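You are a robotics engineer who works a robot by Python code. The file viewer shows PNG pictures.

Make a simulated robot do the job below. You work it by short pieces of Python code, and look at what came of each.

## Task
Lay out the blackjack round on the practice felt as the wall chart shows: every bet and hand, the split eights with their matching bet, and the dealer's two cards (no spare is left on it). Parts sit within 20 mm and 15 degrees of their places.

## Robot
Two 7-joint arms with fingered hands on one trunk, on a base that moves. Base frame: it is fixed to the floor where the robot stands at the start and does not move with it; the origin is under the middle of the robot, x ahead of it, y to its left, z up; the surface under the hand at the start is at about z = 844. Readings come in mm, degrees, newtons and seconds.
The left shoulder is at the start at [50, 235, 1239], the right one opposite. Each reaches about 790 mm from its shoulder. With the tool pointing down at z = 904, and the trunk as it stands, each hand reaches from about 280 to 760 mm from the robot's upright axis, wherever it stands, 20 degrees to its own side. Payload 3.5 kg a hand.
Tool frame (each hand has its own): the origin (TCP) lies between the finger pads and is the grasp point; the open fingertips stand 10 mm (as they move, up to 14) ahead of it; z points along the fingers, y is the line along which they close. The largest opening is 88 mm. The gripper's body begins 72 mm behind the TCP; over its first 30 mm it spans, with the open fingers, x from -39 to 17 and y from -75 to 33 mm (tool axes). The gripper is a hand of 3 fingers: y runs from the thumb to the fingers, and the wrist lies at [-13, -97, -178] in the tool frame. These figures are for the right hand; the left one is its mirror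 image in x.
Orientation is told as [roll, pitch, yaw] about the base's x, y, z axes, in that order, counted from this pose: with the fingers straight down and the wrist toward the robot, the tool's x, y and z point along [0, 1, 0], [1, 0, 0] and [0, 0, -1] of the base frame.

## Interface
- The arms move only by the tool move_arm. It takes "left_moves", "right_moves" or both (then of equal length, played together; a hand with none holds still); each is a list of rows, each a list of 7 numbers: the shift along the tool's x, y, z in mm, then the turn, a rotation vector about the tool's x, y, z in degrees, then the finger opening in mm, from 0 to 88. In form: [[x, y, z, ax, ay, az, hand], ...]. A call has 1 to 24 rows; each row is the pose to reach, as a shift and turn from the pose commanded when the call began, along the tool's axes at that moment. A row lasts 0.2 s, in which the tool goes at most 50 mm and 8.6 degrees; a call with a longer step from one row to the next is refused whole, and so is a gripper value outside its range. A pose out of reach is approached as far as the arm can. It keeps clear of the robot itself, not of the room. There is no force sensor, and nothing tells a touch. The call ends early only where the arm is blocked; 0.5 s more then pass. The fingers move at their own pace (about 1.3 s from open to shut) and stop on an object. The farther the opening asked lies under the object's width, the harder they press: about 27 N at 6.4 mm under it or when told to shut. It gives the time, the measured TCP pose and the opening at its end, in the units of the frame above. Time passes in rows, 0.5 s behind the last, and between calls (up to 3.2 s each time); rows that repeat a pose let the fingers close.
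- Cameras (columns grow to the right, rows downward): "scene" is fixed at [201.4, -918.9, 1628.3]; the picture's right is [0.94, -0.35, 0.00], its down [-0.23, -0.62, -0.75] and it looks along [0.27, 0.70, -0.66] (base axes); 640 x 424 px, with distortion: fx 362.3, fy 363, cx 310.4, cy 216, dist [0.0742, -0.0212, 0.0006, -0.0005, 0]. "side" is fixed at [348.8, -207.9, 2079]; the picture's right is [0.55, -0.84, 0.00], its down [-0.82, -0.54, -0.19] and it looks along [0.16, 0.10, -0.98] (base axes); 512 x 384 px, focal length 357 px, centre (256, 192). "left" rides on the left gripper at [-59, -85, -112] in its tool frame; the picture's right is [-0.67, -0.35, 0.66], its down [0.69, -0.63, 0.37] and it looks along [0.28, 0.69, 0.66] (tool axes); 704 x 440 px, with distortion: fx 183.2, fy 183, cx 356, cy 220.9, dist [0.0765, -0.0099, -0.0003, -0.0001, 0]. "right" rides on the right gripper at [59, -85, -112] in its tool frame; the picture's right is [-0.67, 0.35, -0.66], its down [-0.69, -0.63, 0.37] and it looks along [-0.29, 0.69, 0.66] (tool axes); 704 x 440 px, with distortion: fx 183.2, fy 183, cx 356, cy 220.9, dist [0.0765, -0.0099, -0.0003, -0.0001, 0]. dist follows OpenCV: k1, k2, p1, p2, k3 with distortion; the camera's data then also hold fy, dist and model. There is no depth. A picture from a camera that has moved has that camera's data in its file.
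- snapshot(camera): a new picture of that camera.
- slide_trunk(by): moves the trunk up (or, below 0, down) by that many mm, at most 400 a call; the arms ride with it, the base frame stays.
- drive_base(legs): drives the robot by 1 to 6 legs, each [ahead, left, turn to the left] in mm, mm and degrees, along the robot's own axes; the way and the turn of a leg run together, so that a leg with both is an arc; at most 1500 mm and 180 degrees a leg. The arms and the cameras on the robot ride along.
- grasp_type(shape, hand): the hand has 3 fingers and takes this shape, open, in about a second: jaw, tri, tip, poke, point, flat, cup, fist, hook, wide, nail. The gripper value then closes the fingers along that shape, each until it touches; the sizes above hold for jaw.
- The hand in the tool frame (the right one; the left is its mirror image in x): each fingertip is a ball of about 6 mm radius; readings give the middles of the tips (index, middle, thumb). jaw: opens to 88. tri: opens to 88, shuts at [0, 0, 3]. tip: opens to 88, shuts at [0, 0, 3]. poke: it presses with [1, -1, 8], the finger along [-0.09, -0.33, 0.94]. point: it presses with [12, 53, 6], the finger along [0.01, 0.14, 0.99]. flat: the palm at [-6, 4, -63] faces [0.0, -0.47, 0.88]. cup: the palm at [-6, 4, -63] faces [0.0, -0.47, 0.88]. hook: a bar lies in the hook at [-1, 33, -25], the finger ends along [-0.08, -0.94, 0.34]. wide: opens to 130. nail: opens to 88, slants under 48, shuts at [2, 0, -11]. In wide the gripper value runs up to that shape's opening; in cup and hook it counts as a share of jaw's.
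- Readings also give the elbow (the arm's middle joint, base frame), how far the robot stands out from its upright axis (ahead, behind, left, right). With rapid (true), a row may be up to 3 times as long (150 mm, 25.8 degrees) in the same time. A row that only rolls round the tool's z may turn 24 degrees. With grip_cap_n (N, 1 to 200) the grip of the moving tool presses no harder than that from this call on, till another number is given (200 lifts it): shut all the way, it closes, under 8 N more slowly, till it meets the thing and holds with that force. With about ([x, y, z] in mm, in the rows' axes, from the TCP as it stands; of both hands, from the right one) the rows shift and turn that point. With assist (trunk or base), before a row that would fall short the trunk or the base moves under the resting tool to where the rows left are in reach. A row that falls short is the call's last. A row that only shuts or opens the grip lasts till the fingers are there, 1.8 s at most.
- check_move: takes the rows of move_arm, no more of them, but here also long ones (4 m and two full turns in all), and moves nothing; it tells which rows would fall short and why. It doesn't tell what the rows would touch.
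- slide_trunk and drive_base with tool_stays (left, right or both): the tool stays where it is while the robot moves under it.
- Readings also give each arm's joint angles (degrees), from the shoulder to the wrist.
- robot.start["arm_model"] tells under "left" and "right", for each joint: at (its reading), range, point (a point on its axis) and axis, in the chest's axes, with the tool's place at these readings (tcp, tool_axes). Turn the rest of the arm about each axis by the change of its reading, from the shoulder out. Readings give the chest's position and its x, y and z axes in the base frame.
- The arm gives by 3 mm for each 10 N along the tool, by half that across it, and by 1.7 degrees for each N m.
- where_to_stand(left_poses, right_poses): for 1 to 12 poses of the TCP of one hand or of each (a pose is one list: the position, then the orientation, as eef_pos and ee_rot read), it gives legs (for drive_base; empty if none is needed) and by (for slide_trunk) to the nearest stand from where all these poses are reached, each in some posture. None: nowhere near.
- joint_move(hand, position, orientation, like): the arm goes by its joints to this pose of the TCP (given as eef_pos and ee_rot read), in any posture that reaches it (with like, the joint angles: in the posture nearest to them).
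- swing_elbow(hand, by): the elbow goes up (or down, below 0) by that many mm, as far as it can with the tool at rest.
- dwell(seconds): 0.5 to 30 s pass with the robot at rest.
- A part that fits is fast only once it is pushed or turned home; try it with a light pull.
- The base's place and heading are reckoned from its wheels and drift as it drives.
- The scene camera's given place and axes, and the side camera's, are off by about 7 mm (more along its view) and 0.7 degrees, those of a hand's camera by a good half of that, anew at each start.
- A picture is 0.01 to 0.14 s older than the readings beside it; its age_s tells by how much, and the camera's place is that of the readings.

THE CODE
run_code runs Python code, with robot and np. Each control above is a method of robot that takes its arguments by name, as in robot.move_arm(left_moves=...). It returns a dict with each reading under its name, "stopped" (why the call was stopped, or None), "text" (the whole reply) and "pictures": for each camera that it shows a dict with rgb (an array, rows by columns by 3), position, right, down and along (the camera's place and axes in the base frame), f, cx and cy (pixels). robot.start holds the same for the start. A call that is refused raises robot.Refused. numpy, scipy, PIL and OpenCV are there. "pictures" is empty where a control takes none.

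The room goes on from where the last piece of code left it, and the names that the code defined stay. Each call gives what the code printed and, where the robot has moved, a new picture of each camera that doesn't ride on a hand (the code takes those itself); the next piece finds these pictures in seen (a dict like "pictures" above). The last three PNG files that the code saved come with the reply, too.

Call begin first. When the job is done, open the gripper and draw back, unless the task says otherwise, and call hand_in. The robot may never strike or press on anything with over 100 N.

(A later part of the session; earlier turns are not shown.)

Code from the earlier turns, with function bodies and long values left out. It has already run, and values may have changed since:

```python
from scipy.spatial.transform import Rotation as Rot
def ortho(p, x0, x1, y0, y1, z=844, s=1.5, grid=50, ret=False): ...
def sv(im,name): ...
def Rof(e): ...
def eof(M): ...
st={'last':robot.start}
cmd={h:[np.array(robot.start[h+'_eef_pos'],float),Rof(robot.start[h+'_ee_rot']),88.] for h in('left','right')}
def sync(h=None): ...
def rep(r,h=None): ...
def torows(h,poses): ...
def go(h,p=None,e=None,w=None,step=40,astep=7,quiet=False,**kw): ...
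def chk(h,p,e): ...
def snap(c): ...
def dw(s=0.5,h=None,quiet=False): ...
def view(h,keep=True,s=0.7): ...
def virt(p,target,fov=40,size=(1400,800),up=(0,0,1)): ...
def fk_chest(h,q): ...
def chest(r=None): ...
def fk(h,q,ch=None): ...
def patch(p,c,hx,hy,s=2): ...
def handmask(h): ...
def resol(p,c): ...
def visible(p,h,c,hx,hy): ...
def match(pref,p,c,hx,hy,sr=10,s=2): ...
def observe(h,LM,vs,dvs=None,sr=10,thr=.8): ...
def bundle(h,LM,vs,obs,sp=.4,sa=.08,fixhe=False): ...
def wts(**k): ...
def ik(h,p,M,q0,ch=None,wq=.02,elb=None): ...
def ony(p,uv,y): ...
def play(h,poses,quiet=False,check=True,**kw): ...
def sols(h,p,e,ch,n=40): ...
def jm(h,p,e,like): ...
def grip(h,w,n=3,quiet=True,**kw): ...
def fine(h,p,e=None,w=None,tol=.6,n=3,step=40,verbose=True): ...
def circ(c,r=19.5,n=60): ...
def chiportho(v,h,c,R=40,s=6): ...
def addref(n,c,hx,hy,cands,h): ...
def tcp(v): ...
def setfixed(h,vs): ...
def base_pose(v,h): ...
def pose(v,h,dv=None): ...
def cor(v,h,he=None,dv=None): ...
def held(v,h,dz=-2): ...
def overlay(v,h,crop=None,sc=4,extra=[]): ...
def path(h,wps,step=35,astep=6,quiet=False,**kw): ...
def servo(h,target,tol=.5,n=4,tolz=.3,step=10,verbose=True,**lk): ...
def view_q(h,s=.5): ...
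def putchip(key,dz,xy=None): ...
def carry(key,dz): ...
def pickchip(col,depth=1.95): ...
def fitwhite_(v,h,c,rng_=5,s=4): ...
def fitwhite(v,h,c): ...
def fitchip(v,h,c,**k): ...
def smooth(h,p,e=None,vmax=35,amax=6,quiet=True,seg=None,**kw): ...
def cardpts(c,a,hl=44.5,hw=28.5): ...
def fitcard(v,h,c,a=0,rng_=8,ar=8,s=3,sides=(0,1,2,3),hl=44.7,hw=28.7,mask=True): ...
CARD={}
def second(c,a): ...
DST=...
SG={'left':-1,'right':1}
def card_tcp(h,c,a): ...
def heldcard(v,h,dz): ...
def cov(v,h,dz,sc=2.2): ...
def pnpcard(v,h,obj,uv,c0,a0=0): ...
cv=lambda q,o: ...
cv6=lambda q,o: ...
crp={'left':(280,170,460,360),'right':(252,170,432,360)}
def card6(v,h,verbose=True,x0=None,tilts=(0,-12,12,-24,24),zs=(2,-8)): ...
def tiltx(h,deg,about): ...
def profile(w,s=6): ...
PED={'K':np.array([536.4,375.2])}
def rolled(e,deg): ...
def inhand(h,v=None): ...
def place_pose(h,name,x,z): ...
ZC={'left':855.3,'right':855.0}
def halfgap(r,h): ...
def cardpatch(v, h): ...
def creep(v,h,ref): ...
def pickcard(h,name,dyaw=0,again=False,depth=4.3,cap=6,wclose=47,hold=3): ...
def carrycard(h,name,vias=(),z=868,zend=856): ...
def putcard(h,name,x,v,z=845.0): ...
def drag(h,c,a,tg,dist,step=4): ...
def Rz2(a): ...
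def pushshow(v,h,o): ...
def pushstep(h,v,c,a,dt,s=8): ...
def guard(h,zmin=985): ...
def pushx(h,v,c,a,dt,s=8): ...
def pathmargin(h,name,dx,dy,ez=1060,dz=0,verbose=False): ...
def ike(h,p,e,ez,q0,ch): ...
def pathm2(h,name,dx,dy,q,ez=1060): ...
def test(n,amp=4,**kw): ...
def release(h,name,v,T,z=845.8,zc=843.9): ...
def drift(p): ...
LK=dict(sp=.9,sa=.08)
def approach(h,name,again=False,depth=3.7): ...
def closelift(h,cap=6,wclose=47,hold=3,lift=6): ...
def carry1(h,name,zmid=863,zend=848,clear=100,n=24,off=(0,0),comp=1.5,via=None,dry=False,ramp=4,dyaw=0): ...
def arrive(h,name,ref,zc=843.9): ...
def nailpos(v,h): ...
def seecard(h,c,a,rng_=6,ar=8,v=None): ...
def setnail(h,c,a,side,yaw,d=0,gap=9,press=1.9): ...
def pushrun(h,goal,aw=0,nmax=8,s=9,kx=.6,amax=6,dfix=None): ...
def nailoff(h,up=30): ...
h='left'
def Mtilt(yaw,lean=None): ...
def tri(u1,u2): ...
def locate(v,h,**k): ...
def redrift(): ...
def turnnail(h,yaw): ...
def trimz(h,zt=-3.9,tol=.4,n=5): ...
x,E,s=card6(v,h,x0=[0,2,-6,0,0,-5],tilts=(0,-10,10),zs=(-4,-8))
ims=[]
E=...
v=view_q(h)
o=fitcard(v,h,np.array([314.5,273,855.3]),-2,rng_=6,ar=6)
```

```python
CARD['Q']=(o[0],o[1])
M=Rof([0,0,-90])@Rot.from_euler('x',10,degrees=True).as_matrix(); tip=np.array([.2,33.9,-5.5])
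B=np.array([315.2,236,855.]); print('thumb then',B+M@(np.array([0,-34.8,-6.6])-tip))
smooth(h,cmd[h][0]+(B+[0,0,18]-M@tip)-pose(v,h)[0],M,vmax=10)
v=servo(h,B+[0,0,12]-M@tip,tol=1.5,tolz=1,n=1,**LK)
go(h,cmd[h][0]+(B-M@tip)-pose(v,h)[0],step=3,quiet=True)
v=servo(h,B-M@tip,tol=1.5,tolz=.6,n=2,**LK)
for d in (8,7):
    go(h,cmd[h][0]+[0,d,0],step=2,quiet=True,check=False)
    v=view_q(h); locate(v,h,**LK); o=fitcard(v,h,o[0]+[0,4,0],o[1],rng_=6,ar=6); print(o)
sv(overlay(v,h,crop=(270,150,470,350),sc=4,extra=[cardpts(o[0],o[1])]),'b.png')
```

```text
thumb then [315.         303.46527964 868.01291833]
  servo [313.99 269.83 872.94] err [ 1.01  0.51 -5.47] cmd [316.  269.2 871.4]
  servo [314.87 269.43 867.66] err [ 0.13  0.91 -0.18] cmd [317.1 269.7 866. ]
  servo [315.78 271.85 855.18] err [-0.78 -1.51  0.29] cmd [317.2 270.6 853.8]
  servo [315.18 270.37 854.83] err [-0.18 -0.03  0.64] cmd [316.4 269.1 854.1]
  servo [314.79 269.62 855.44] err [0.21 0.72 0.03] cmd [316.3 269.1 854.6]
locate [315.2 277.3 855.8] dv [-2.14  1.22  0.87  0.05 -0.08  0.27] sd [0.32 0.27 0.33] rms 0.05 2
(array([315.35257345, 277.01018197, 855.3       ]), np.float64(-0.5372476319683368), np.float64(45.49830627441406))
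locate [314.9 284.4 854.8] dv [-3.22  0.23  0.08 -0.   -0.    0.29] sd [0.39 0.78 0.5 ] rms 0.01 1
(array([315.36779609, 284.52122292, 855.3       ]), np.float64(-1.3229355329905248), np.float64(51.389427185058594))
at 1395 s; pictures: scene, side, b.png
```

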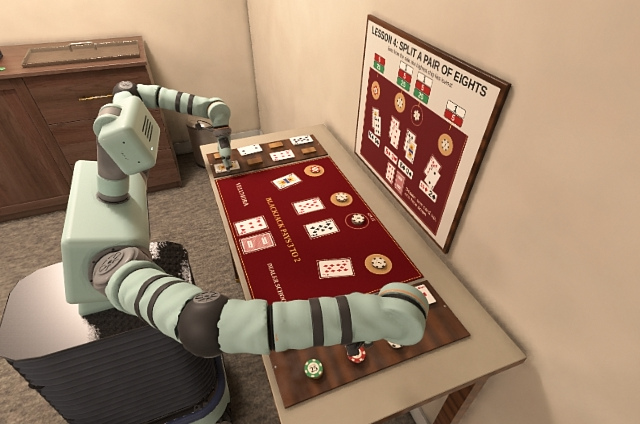

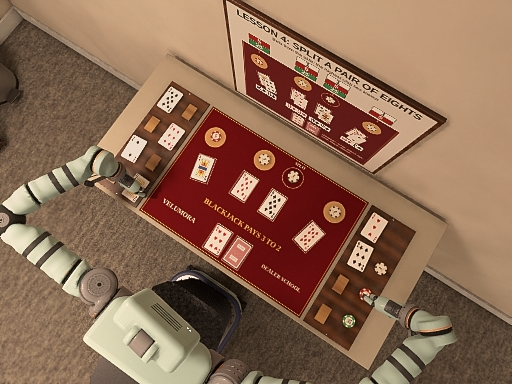

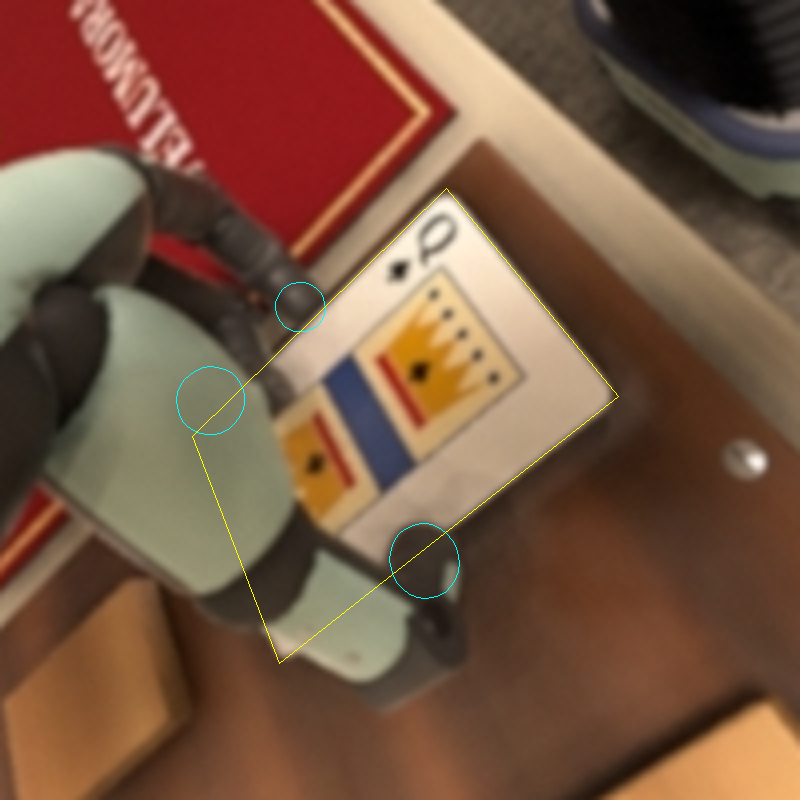

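```python
go(h,cmd[h][0]+[0,2,0],step=1,quiet=True,check=False); go(h,cmd[h][0]+[0,-6,0],step=2,quiet=True,check=False); go(h,cmd[h][0]+[0,0,18],step=4,quiet=True,check=False)
CARD['Q']=(o[0]+[0,2,0],o[1])
def align(h,zt=3.85,n=6):
    for i in range(n):
        v=view_q(h); T=locate(v,h,verbose=False,**LK); x,s=inhand(h,v); dep=(-x[2]*1.5+ZC[h]-T[2])/2.5; y=x[1]-(x[2]+dep)*.8
        print('   depth',round(dep,2),'(locate',round(ZC[h]-T[2],1),') y',round(y,2),'x',round(x[0],2),'yaw',round(x[5],2))
        if abs(dep-zt)<.3 and abs(y+.4)<.7 and abs(x[0])<1 and abs(x[5])<.7: st['x']=x; return True
        M=cmd[h][1]; d=M@[.7*x[0]*(abs(x[0])>.7),.7*(y+.4)*(abs(y+.4)>.5),0]+[0,0,.7*(dep-zt)*(abs(dep-zt)>.25)]
        go(h,cmd[h][0]+d,M@Rot.from_euler('z',.8*x[5]*(abs(x[5])>.5),degrees=True).as_matrix(),quiet=True,check=False)
    return False
x,v=approach(h,'Q',again=True,depth=3.7)
print(align(h))
```

```text
locate [317.1 286.5 872.1] dv [-2.64  1.51  0.32  0.05 -0.03  0.25] sd [0.36 0.29 0.3 ] rms 0.11 3
card (array([315.36431012, 286.25243555, 855.3       ]), np.float64(-1.1343328253375033), np.float64(64.6960220336914)) 56.3 [[0.4, 34.0, -5.3], [6.7, -2.6, -38.7], [-0.7, -35.0, -5.8]]
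  servo [315.7  285.3  849.89] err [-0.54  0.46  1.71] cmd [316.4 285.2 850.2]
  servo [314.98 285.6  851.22] err [0.17 0.15 0.38] cmd [315.8 285.6 851.9]
t 1403.4 card6 [ 0.  -0.5 -4.3  1.2  0.   0.1] score 59 finger edge [28.  -3.7] thumb edge [-29.   -4.9] w 56.3
t 1403.9 card6 [ 0.3  0.  -3.6  0.7  0.3 -0.1] score 59 finger edge [28.5 -3.2] thumb edge [-28.5  -3.9] w 56.3
   depth 3.78 (locate 4.1 ) y -0.15 x 0.31 yaw -0.07
True
at 1404 s; pictures: scene, side, a.png
```

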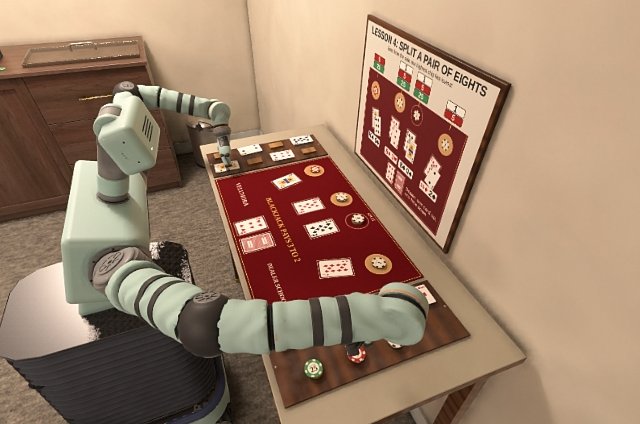

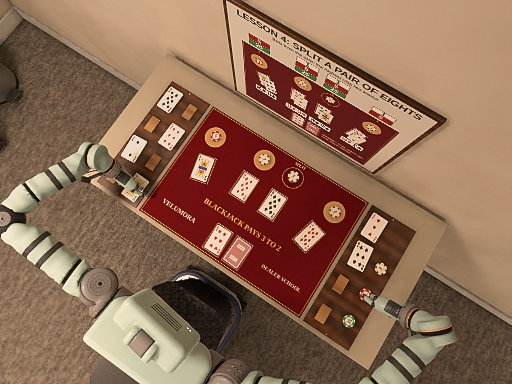

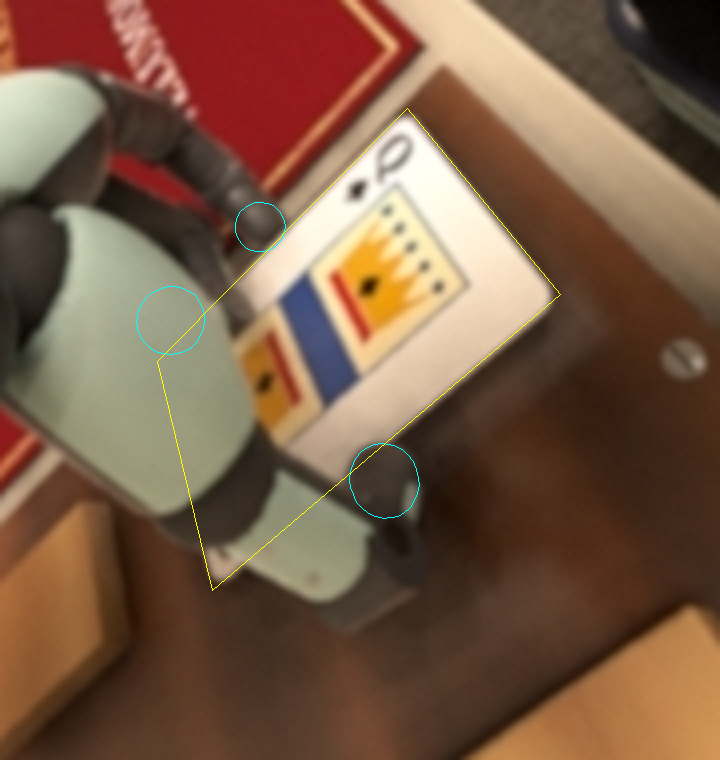

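```python
x=closelift(h)
ref=cardpatch(st['v'],h); dw(1.5,quiet=True); v=view_q(h); creep(v,h,ref); print(v['tips'].tolist())
```

```text
grip 47 -> 53.5 [[-0.6, 28.9, -7.8], [7.1, -3.0, -45.0], [0.2, -31.6, -8.8]] [317.8 284.6 852.8]
t 1405.5 card6 [-0.  -1.6 -3.6  0.3 -0.3  0.1] score 57 finger edge [26.9 -3.5] thumb edge [-30.1  -3.8] w 50.2
halfgap 29.35 w 50.2
t 1407.3 card6 [ 0.5 -1.3 -5.1 -0.7 -3.  -0.2] score 59 finger edge [27.2 -5.4] thumb edge [-29.8  -4.7] w 48.0
lifted [315.1079135  285.99700338 858.70577387]
  t 1407.3 creep mm (centre, end, thumb side, finger side) [[-1.28, 1.42], [-1.27, 3.27], [-1.14, 1.32], [-1.4, 2.42]] cc 0.991 w 48.0 [[0.2, 29.1, -9.0], [-0.4, -29.5, -10.2]]
  t 1409.4 creep mm (centre, end, thumb side, finger side) [[0.01, -0.0], [-0.01, -0.0], [-0.0, 0.0], [0.0, -0.01]] cc 0.999 w 48.0 [[0.2, 29.1, -9.0], [-0.4, -29.5, -10.2]]
[[0.2, 29.1, -9.0], [7.4, -2.5, -45.5], [-0.4, -29.5, -10.2]]
at 1409 s; pictures: scene, side, a.png
```

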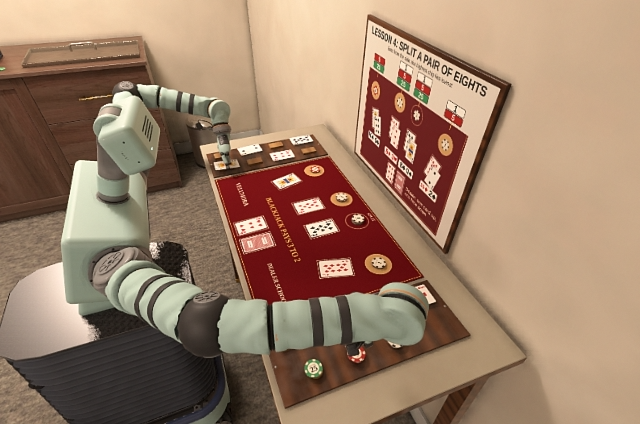

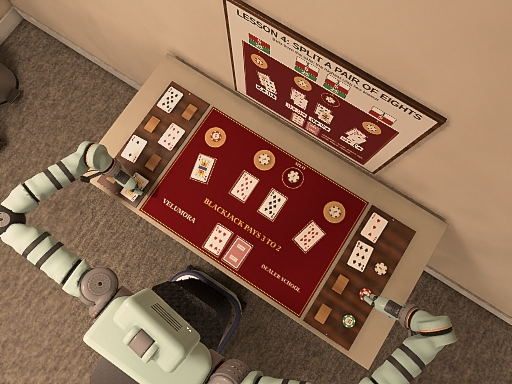

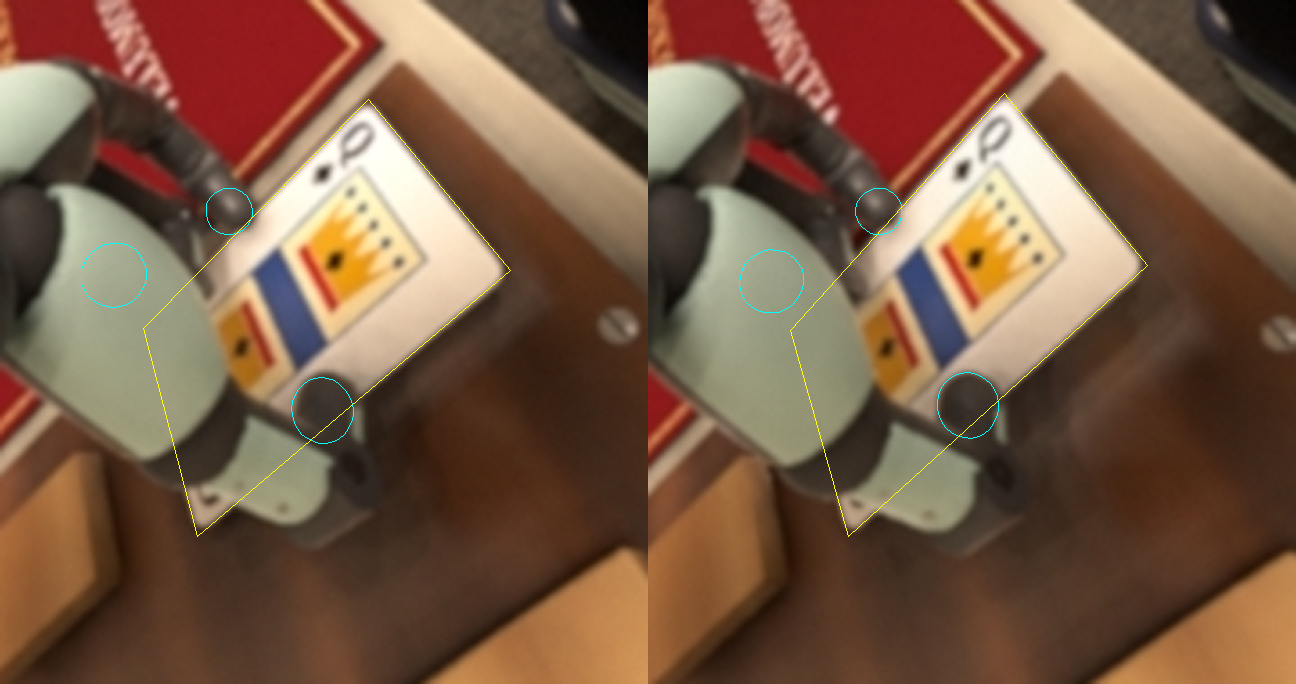

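```python
st['holding']=True; ref=cardpatch(v,h); P0=cmd[h][0].copy()
for i in range(4):
    play(h,[(P0+[0,(-1)**i*2,0],cmd[h][1],cmd[h][2]),(P0,cmd[h][1],cmd[h][2])],quiet=True); r=st['last']; print(r[h+'_width'],r[h+'_fingertips'])
v=view_q(h); d=creep(v,h,ref)
def slowto(h,p,yaw=None,vrow=3.,ref=None,lim=.35,maxcalls=99,quiet=False):
    p=np.array(p,float); p0,M0,w=cmd[h]; M1=M0 if yaw is None else Rof([0,0,yaw]); rv=Rot.from_matrix(M0.T@M1).as_rotvec(); D=np.linalg.norm(p-p0)
    nc=max(1,int(np.ceil(D/(vrow*21)))); n=min(24,max(3,int(np.ceil(D/nc/vrow))+3))
    k=np.arange(n); vel=np.minimum(1,np.minimum((k+1)/3.5,(n-k)/3.5)); S=np.cumsum(vel)/vel.sum()
    for j in range(min(nc,maxcalls)):
        r=play(h,[(p0+(p-p0)*(j+s)/nc,M0@Rot.from_rotvec(rv*(j+s)/nc).as_matrix(),w) for s in S],quiet=True)
        v=view_q(h); st['v']=v; print(np.round(cmd[h][0]),'q',np.round(r[h+'_joint angles']),'elb',round(r[h+'_elbow'][2]),'chest z',r['chest position'][2])
        d=creep(v,h,ref); guard(h)
        if d is None or np.abs(d[0][[0,2,3]] if isinstance(d,tuple) else d[[0,2,3]]).max()>lim: print('CREEP: stop'); return False
    return True
if np.abs(d).max()<.2:
    ok=slowto(h,P0+[0,0,4],ref=ref) and slowto(h,P0+[12,-55,4],ref=ref)
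sv(overlay(st['v'],h,crop=crp[h],sc=4),'a.png')
```

```text
48.0 [[0.2, 29.1, -9.0], [7.4, -2.5, -45.5], [-0.4, -29.5, -10.2]]
48.0 [[0.2, 29.1, -9.0], [7.4, -2.5, -45.5], [-0.4, -29.5, -10.2]]
48.0 [[0.2, 29.1, -9.0], [7.4, -2.5, -45.5], [-0.4, -29.5, -10.2]]
48.0 [[0.2, 29.1, -9.0], [7.4, -2.5, -45.5], [-0.4, -29.5, -10.2]]
  t 1412.7 creep mm (centre, end, thumb side, finger side) [[-0.0, -0.04], [-0.03, 0.06], [-0.02, -0.02], [-0.0, -0.01]] cc 0.997 w 48.0 [[0.2, 29.1, -9.0], [-0.4, -29.5, -10.2]]
[316. 286. 862.] q [ 83. 114. -76. 109. -60.  82.  68.] elb 1108 chest z 1018.4
  t 1414.5 creep mm (centre, end, thumb side, finger side) [[-0.02, -0.02], [0.0, 0.06], [-0.01, -0.01], [-0.03, 0.01]] cc 0.998 w 48.0 [[0.2, 29.1, -9.0], [-0.4, -29.5, -10.2]]
[328. 231. 862.] q [ 84. 109. -73. 114. -61.  76.  81.] elb 1099 chest z 1018.4
  t 1419.8 creep mm (centre, end, thumb side, finger side) [[-0.02, 0.04], [-0.12, 0.07], [-0.16, 0.13], [0.07, -0.02]] cc 0.974 w 48.0 [[0.2, 29.1, -9.0], [-0.4, -29.5, -10.2]]
at 1420 s; pictures: scene, side, a.png
```

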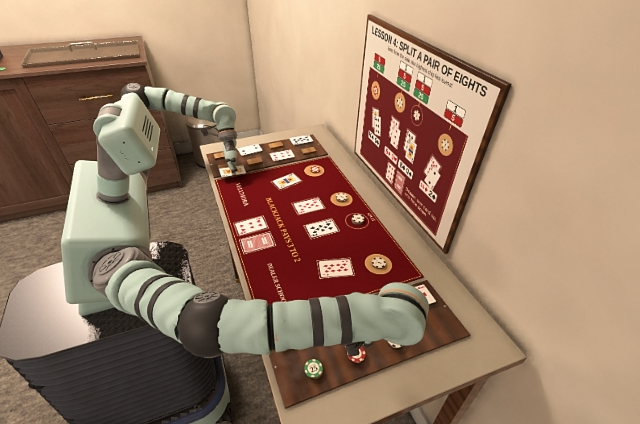

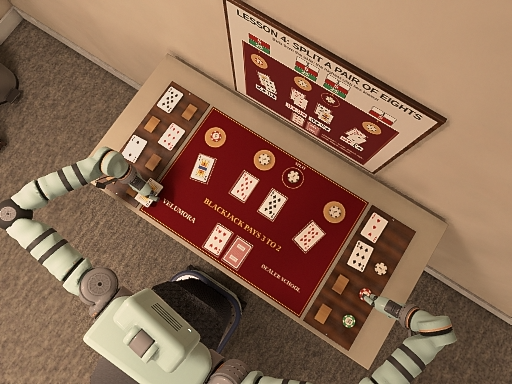

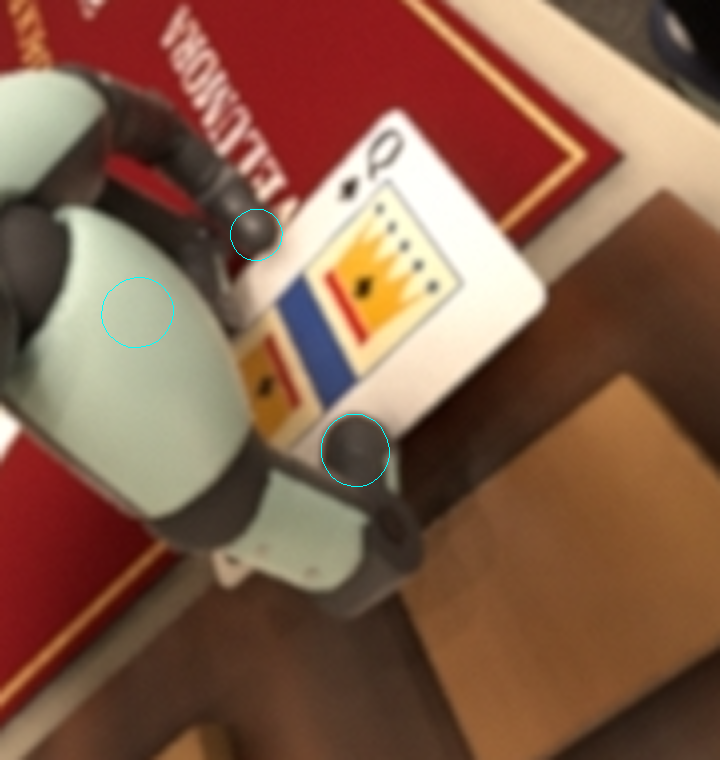

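```python
ok=slowto(h,[372,120,852],ref=ref) and slowto(h,[425,20,849],-90,ref=ref)
sv(overlay(st['v'],h,crop=crp[h],sc=4),'a.png')
```

```text
[350. 175. 857.] q [ 86. 100. -70. 115. -66.  72.  94.] elb 1087 chest z 1018.4
  t 1425.1 creep mm (centre, end, thumb side, finger side) [[-0.05, 0.16], [-0.13, 0.11], [-0.27, 0.27], [0.12, 0.02]] cc 0.953 w 48.0 [[0.2, 29.1, -9.0], [-0.4, -29.5, -10.2]]
[372. 120. 852.] q [ 89.  89. -71. 114. -72.  68. 105.] elb 1072 chest z 1023.6
  t 1430.5 creep mm (centre, end, thumb side, finger side) [[-0.07, 0.08], [-0.18, 0.23], [-0.29, 0.2], [0.09, 0.05]] cc 0.95 w 48.0 [[0.2, 29.1, -9.0], [-0.4, -29.5, -10.2]]
[398.  70. 850.] q [ 92.  79. -72. 109. -76.  67. 114.] elb 1058 chest z 1023.6
  t 1435.6 creep mm (centre, end, thumb side, finger side) [[-0.05, 0.06], [-0.24, 0.26], [-0.27, 0.15], [0.07, 0.08]] cc 0.96 w 48.0 [[0.2, 29.1, -9.0], [-0.4, -29.5, -10.2]]
[425.  20. 849.] q [ 95.  69. -73. 103. -80.  66. 120.] elb 1049 chest z 1023.6
  t 1441.0 creep mm (centre, end, thumb side, finger side) [[-0.04, -0.07], [-0.29, 0.39], [-0.24, 0.04], [0.03, 0.05]] cc 0.967 w 48.0 [[0.2, 29.1, -9.0], [-0.4, -29.5, -10.2]]
at 1441 s; pictures: scene, side, a.png
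```

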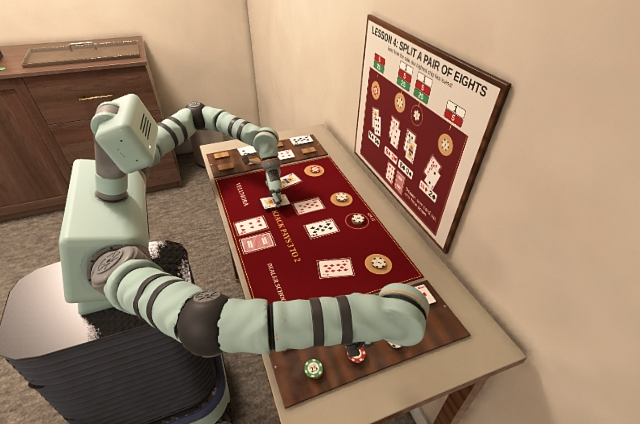

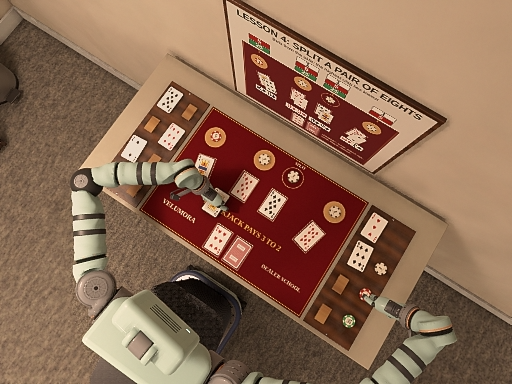

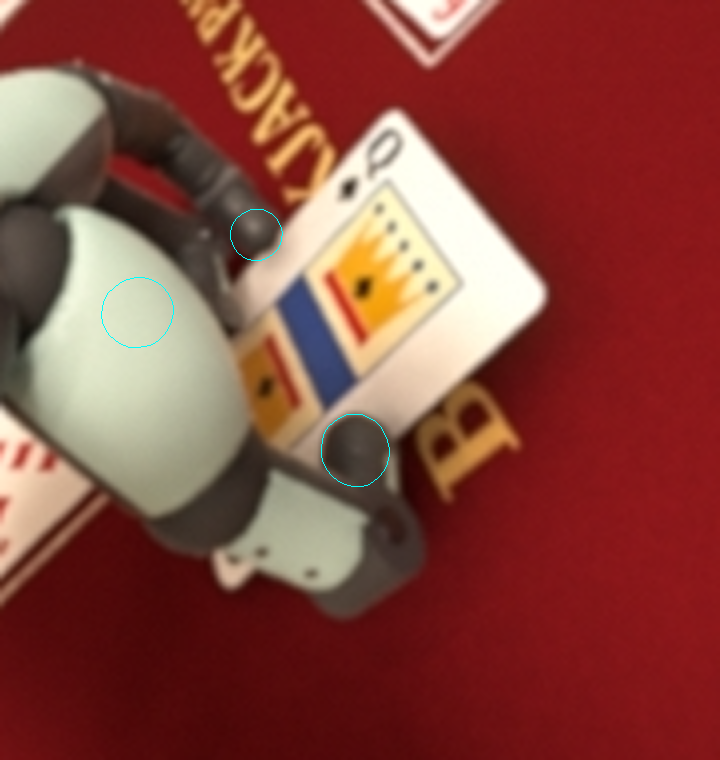

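```python
def target(h,name,x,z,comp=1.5):
    c,a=DST[name]; yaw=a+x[5]+90*SG[h]; M=Rof([0,0,yaw]); return np.r_[c,z]+M@[-x[0],comp-x[1],0],yaw
T,yaw=target(h,'Q',[.4,-1.2,-5,0,0,0],849); print(T,yaw)
ok=slowto(h,[432,-90,849],ref=ref,lim=.6) and slowto(h,T-drift(T)[:3],yaw,ref=ref,lim=.6)
v=arrive(h,'Q',ref,zc=844.4)
```

```text
[ 499.6 -169.3  849. ] -90
[428. -35. 849.] q [100.  61. -76. 101. -82.  63. 128.] elb 1052 chest z 1018.7
  t 1447.0 creep mm (centre, end, thumb side, finger side) [[-0.04, -0.09], [-0.31, 0.44], [-0.28, 0.01], [0.05, 0.08]] cc 0.965 w 48.0 [[0.2, 29.1, -9.0], [-0.4, -29.5, -10.2]]
[432. -90. 849.] q [103.  52. -77.  96. -85.  62. 134.] elb 1047 chest z 1018.7
  t 1452.1 creep mm (centre, end, thumb side, finger side) [[-0.04, -0.14], [-0.37, 0.53], [-0.29, -0.01], [0.03, 0.07]] cc 0.962 w 48.0 [[0.2, 29.1, -9.0], [-0.4, -29.5, -10.2]]
[ 466. -130.  849.] q [105.  42. -77.  82. -84.  64. 129.] elb 1041 chest z 1018.7
  t 1457.0 creep mm (centre, end, thumb side, finger side) [[-0.05, -0.1], [-0.4, 0.56], [-0.33, 0.03], [0.05, 0.1]] cc 0.957 w 48.0 [[0.2, 29.1, -9.0], [-0.4, -29.5, -10.2]]
[ 501. -170.  849.] q [108.  31. -77.  64. -82.  68. 121.] elb 1040 chest z 1018.5
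  t 1462.2 creep mm (centre, end, thumb side, finger side) [[-0.05, -0.03], [-0.42, 0.56], [-0.38, 0.08], [0.08, 0.15]] cc 0.949 w 48.0 [[0.2, 29.1, -9.0], [-0.4, -29.5, -10.2]]
  t 1462.7 creep mm (centre, end, thumb side, finger side) [[-0.05, -0.03], [-0.43, 0.56], [-0.38, 0.07], [0.09, 0.15]] cc 0.949 w 48.0 [[0.2, 29.1, -9.0], [-0.4, -29.5, -10.2]]
locate [ 502.1 -169.5  849.6] dv [-0.94  2.41 -0.01 -0.12  0.04  0.37] sd [0.13 0.27 0.44] rms 0.1 4
t 1462.7 card6 [ 0.2  2.2 -0.1 -3.8 -5.3  0.7] score 56 finger edge [30.6 -2. ] thumb edge [-26.2   1.7] w 48.0
at 1463 s; pictures: scene, side, b.png
```

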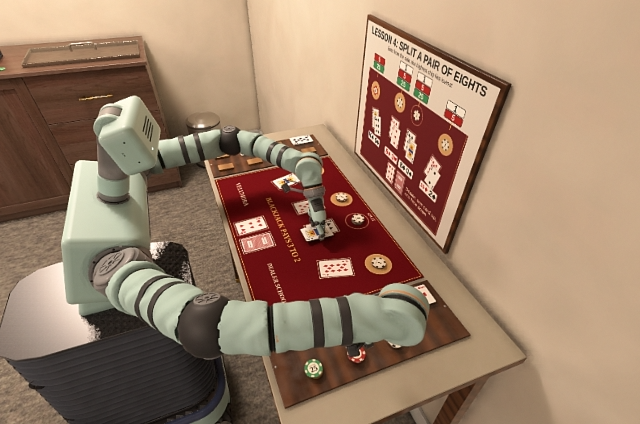

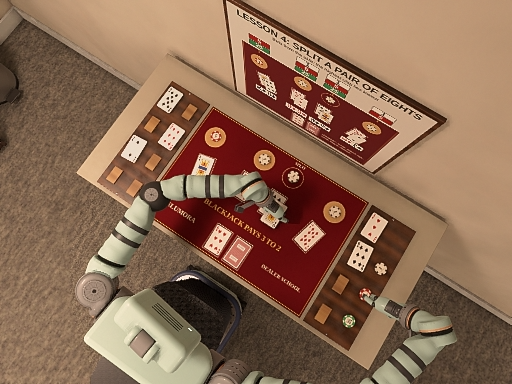

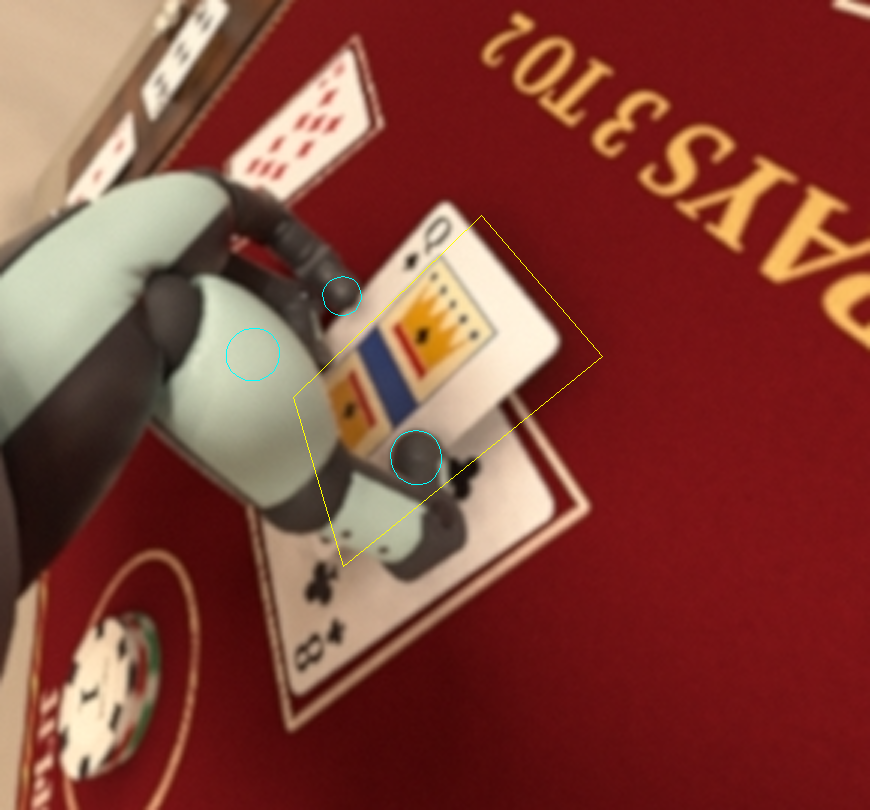

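```python
def release2(h,name,v,T,z=843.5,zc=844.4):
    d=np.r_[T[:2],z]-pose(v,h)[0]; d[:2]=np.clip(d[:2],-4,4)
    play(h,[(cmd[h][0]+d*k,cmd[h][1],cmd[h][2]) for k in (.15,.35,.55,.75,.9,1,1)],quiet=True,check=False)
    v=view_q(h); P=locate(v,h,**LK)
    if P[2]>z+1: play(h,[(cmd[h][0]+[0,0,z+.3-P[2]],cmd[h][1],cmd[h][2])]*2,quiet=True,check=False)
    grip(h,56.5,n=2); st['holding']=False
    v=view_q(h); cx=(230,130,520,400) if h=='left' else (192,130,482,400); c,a=DST[name]
    ims=[overlay(v,h,crop=cx,sc=2.6,extra=[])]
    go(h,cmd[h][0]+[0,0,8],step=2,quiet=True)
    smooth(h,cmd[h][0]+[0,0,32],vmax=15)
    v=view_q(h); locate(v,h,**LK); o=fitcard(v,h,np.r_[c,zc],a,rng_=6,ar=6); print(name,'lies at',np.round(o[0][:2],1),round(o[1],1),'error',np.round(o[0][:2]-c,1),round(o[1]-a,1),'score',round(o[2]))
    ims.append(overlay(v,h,crop=cx,sc=2.6,extra=[cardpts(np.r_[c,zc],a)])); sv(np.hstack(ims),'b.png'); return v
v=release2(h,'Q',v,T)
```

```text
locate [ 499.1 -168.8  844.5] dv [-0.36  2.21  0.16 -0.15  0.05  0.42] sd [0.13 0.29 0.45] rms 0.1 4
grip 56.5 -> 56.2 [[0.2, 33.5, -6.0], [7.2, -2.9, -39.0], [-0.4, -34.9, -6.5]] [ 499.6 -170.6  846.5]
locate [ 499.9 -168.5  884.5] dv [-0.32  2.01  0.19 -0.08  0.03  0.4 ] sd [0.13 0.23 0.46] rms 0.1 4
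Q lies at [ 499.9 -166.6] 1.7 error [-0.1  0. ] 1.7 score 77
at 1469 s; pictures: scene, side, b.png
```

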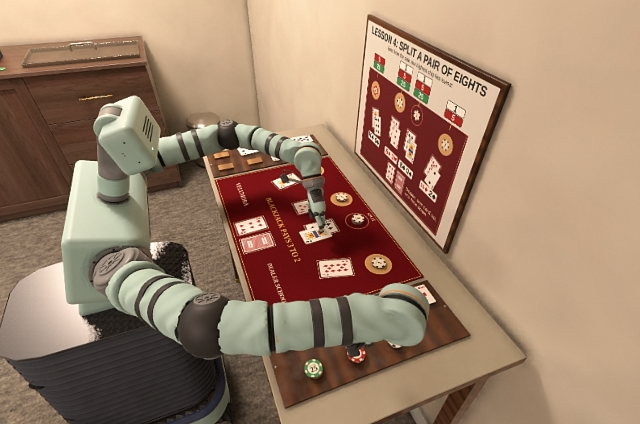

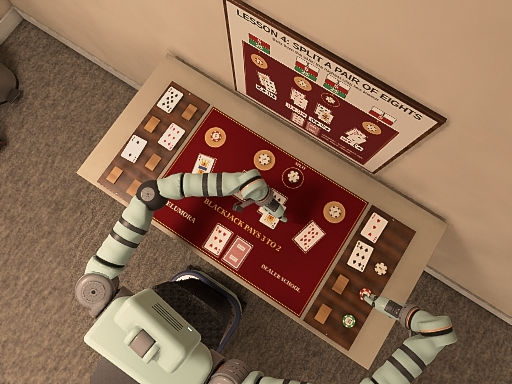

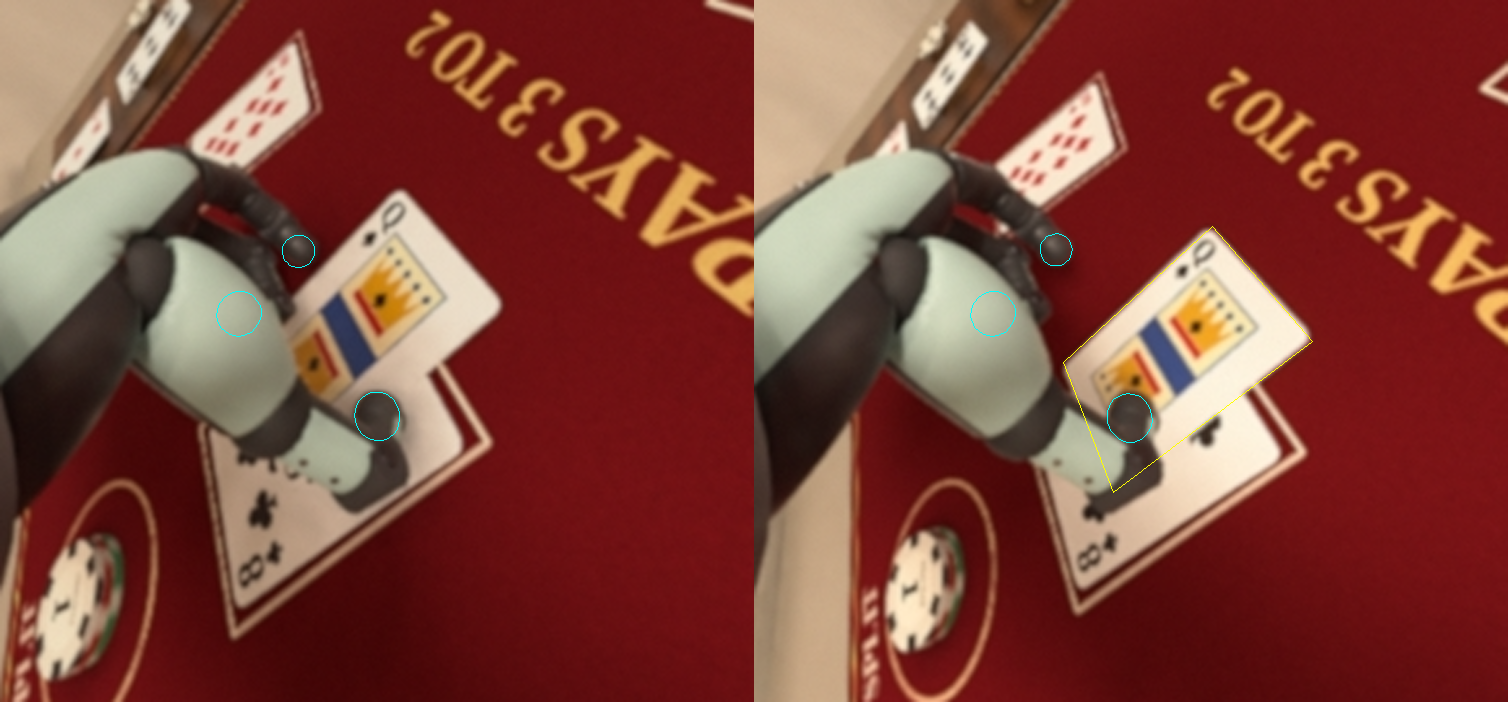

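```python
smooth(h,cmd[h][0]+[0,10,40],vmax=25)
smooth(h,[390,300,925],[0,0,-87],vmax=35,quiet=False)
r=robot.drive_base(legs=[[70,-12,0]]); st['last']=r; print(r['robot x, y, heading'],r['chest position'],r['stopped']); sync()
redrift()
x,v=approach(h,'2s',depth=3.7); print(st['last']['left_joint angles'],st['last']['left_elbow'])
print(chk(h,[471,-325,846],[0,0,-104])[:200])
print(align(h))
```

```text
left [391.7, 299.6, 923.6] [0.1, -0.2, -87.2] w 56.8 q [90.9, 102.4, -70.7, 89.3, -69.2, 98.8, 70.0] elbow [107.3, 416.8, 1098.8]
[-36.3, -108.1, -0.4] [31.2, -106.3, 1018.5] None
locate [457.7 288.6 925.5] dv [-0.11  2.08  0.95  0.29  0.13  0.13] sd [1.6  1.15 3.17] rms 0.03 3
locate [ 492.2 -580.   976.7] dv [-0.55  2.08  1.34  0.22 -0.59  0.13] sd [0.99 0.64 0.52] rms 0.06 4
{'d': array([-0.33104509,  2.08066628]), 'th': np.float64(0.049833079519696837), 'p': array([ 475.2, -147.8])}
left [428.2, 373.0, 890.8] [0.2, -0.1, -85.3] w 56.8 q [82.8, 107.7, -74.5, 81.1, -66.5, 102.3, 52.4] elbow [147.4, 413.9, 1095.2]
locate [426.9 374.5 871. ] dv [-2.49  1.44  0.41 -0.06  0.07  0.05] sd [0.39 0.23 0.28] rms 0.04 2
card (array([428.04748248, 374.7985231 , 855.3       ]), np.float64(4.576837647128029), np.float64(53.19908905029297)) 56.8 [[-0.7, 34.1, -4.6], [7.2, -2.9, -39.0], [0.4, -34.8, -6.2]]
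  servo [428.23 375.14 851.4 ] err [-0.34 -0.86  0.2 ] cmd [429.1 371.8 850.9]
t 1487.3 card6 [ 0.1  0.3 -4.2  0.   0.3  0. ] score 62 finger edge [28.8 -4.2] thumb edge [-28.2  -4.2] w 56.8
[78.7, 106.0, -76.3, 81.6, -62.5, 95.4, 51.6] [153.4, 413.6, 1093.9]
every row is in reach
left fingertips at the last pose, as now bent (base frame): [[464.0, -357.0, 850.0], [480.0, -323.0, 884.0], [481.0, -290.0, 851.0]]
t 1487.8 card6 [-0.3 -0.4 -5.2  0.5 -0.7  0.5] score 60 finger edge [28.1 -4.9] thumb edge [-28.9  -5.4] w 56.8
   depth 4.66 (locate 3.9 ) y 0.03 x -0.25 yaw 0.51
t 1488.9 card6 [-1.1 -0.  -4.   0.2 -0.1 -0. ] score 62 finger edge [28.5 -3.9] thumb edge [-28.5  -4.1] w 56.8
   depth 3.77 (locate 3.4 ) y 0.18 x -1.08 yaw -0.0
t 1490.0 card6 [ 0.1 -0.5 -4.4  0.5 -0.9  0.4] score 60 finger edge [28.  -4.1] thumb edge [-29.   -4.7] w 56.8
   depth 4.0 (locate 3.4 ) y -0.15 x 0.09 yaw 0.44
True
at 1490 s; pictures: scene, side, a.png
```

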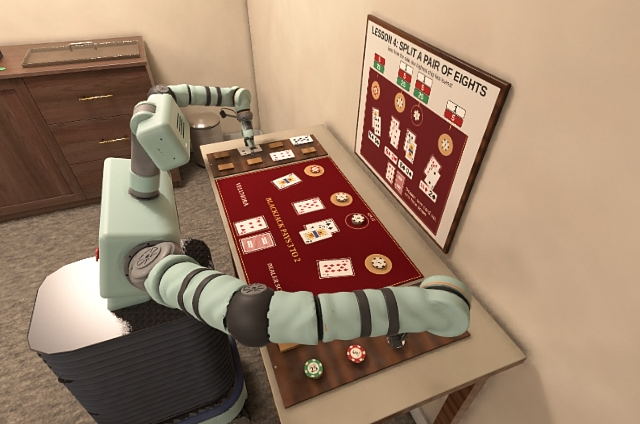

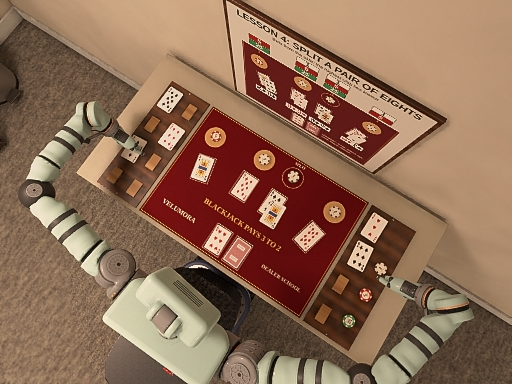

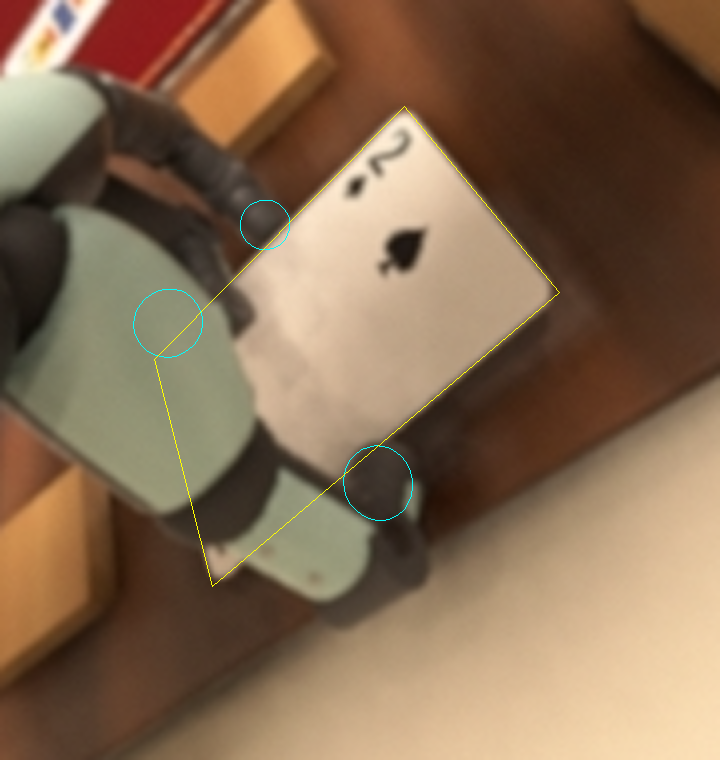

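```python
x=closelift(h)
ref=cardpatch(st['v'],h); dw(1.5,quiet=True); v=view_q(h); creep(v,h,ref); print(v['tips'].tolist())
```

```text
grip 47 -> 50.8 [[0.4, 29.4, -7.8], [7.0, -3.0, -45.1], [-0.1, -30.0, -9.5]] [429.7 372.9 851.3]
t 1491.5 card6 [-0.2 -0.7 -3.8  0.4 -0.9 -0.5] score 56 finger edge [27.8 -3.5] thumb edge [-29.2  -4. ] w 50.8
halfgap 29.35 w 50.8
t 1493.2 card6 [-0.  -0.7 -4.5  0.8 -1.6 -0.7] score 55 finger edge [27.8 -4.1] thumb edge [-29.2  -4.9] w 50.2
lifted [426.85405319 372.96848118 857.32239077]
  t 1493.2 creep mm (centre, end, thumb side, finger side) [[-0.46, 0.64], [-0.62, 1.19], [-0.55, 0.7], [-0.45, 0.86]] cc 0.977 w 50.2 [[-0.2, 28.7, -9.0], [-0.1, -30.0, -9.5]]
  t 1495.2 creep mm (centre, end, thumb side, finger side) [[0.1, -0.17], [-0.07, -0.12], [0.02, -0.17], [0.09, -0.15]] cc 0.989 w 50.2 [[-0.2, 28.7, -9.0], [-0.1, -30.0, -9.5]]
[[-0.2, 28.7, -9.0], [7.4, -3.4, -44.7], [-0.1, -30.0, -9.5]]
at 1495 s; pictures: scene, side, a.png
```

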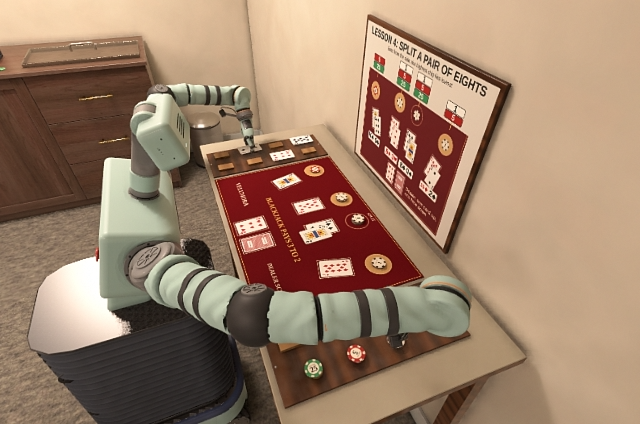

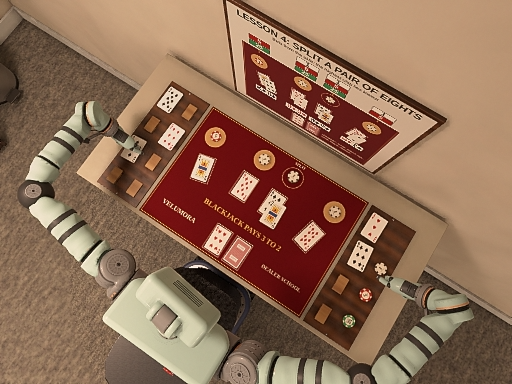

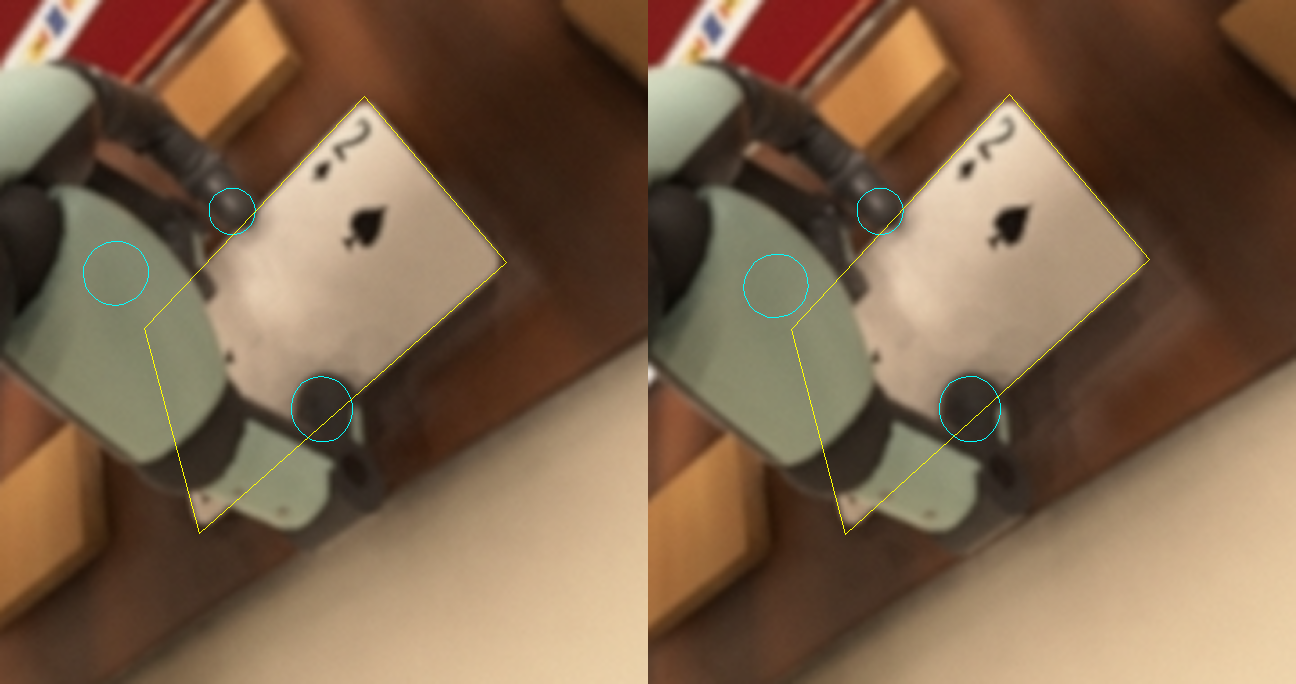

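```python
st['holding']=True; ref=cardpatch(v,h); P0=cmd[h][0].copy()
ok=slowto(h,P0+[0,0,5],ref=ref,lim=.6) and slowto(h,[416,215,861.5],-88,ref=ref,lim=1.0) and slowto(h,[412,100,850],-92,ref=ref,lim=1.0)
sv(overlay(st['v'],h,crop=crp[h],sc=4),'a.png')
```

```text
[428. 371. 862.] q [ 80. 107. -75.  82. -64.  98.  52.] elb 1094 chest z 1019.0
  t 1497.0 creep mm (centre, end, thumb side, finger side) [[0.24, 0.14], [-0.19, -0.09], [0.09, 0.07], [0.18, 0.11]] cc 0.991 w 50.2 [[-0.2, 28.7, -9.0], [-0.1, -30.0, -9.5]]
[424. 319. 862.] q [ 80. 108. -73.  94. -62.  89.  63.] elb 1102 chest z 1019.0
  t 1502.0 creep mm (centre, end, thumb side, finger side) [[0.34, 0.75], [-0.39, -0.45], [0.0, 0.58], [0.31, 0.32]] cc 0.957 w 50.2 [[-0.2, 28.7, -9.0], [-0.1, -30.0, -9.5]]
[420. 267. 862.] q [ 80. 108. -71. 103. -61.  81.  74.] elb 1098 chest z 1019.0
  t 1507.0 creep mm (centre, end, thumb side, finger side) [[0.19, 0.32], [-0.42, -0.23], [-0.28, 0.43], [0.34, -0.06]] cc 0.873 w 50.2 [[-0.2, 28.7, -9.0], [-0.1, -30.0, -9.5]]
[416. 215. 862.] q [ 81. 106. -68. 111. -63.  75.  85.] elb 1096 chest z 1019.0
  t 1512.1 creep mm (centre, end, thumb side, finger side) [[-0.18, -0.93], [-0.16, 0.66], [-0.42, 0.3], [0.06, -1.33]] cc 0.787 w 50.2 [[-0.2, 28.7, -9.0], [-0.1, -30.0, -9.5]]
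CREEP: stop
at 1512 s; pictures: scene, side, a.png
```

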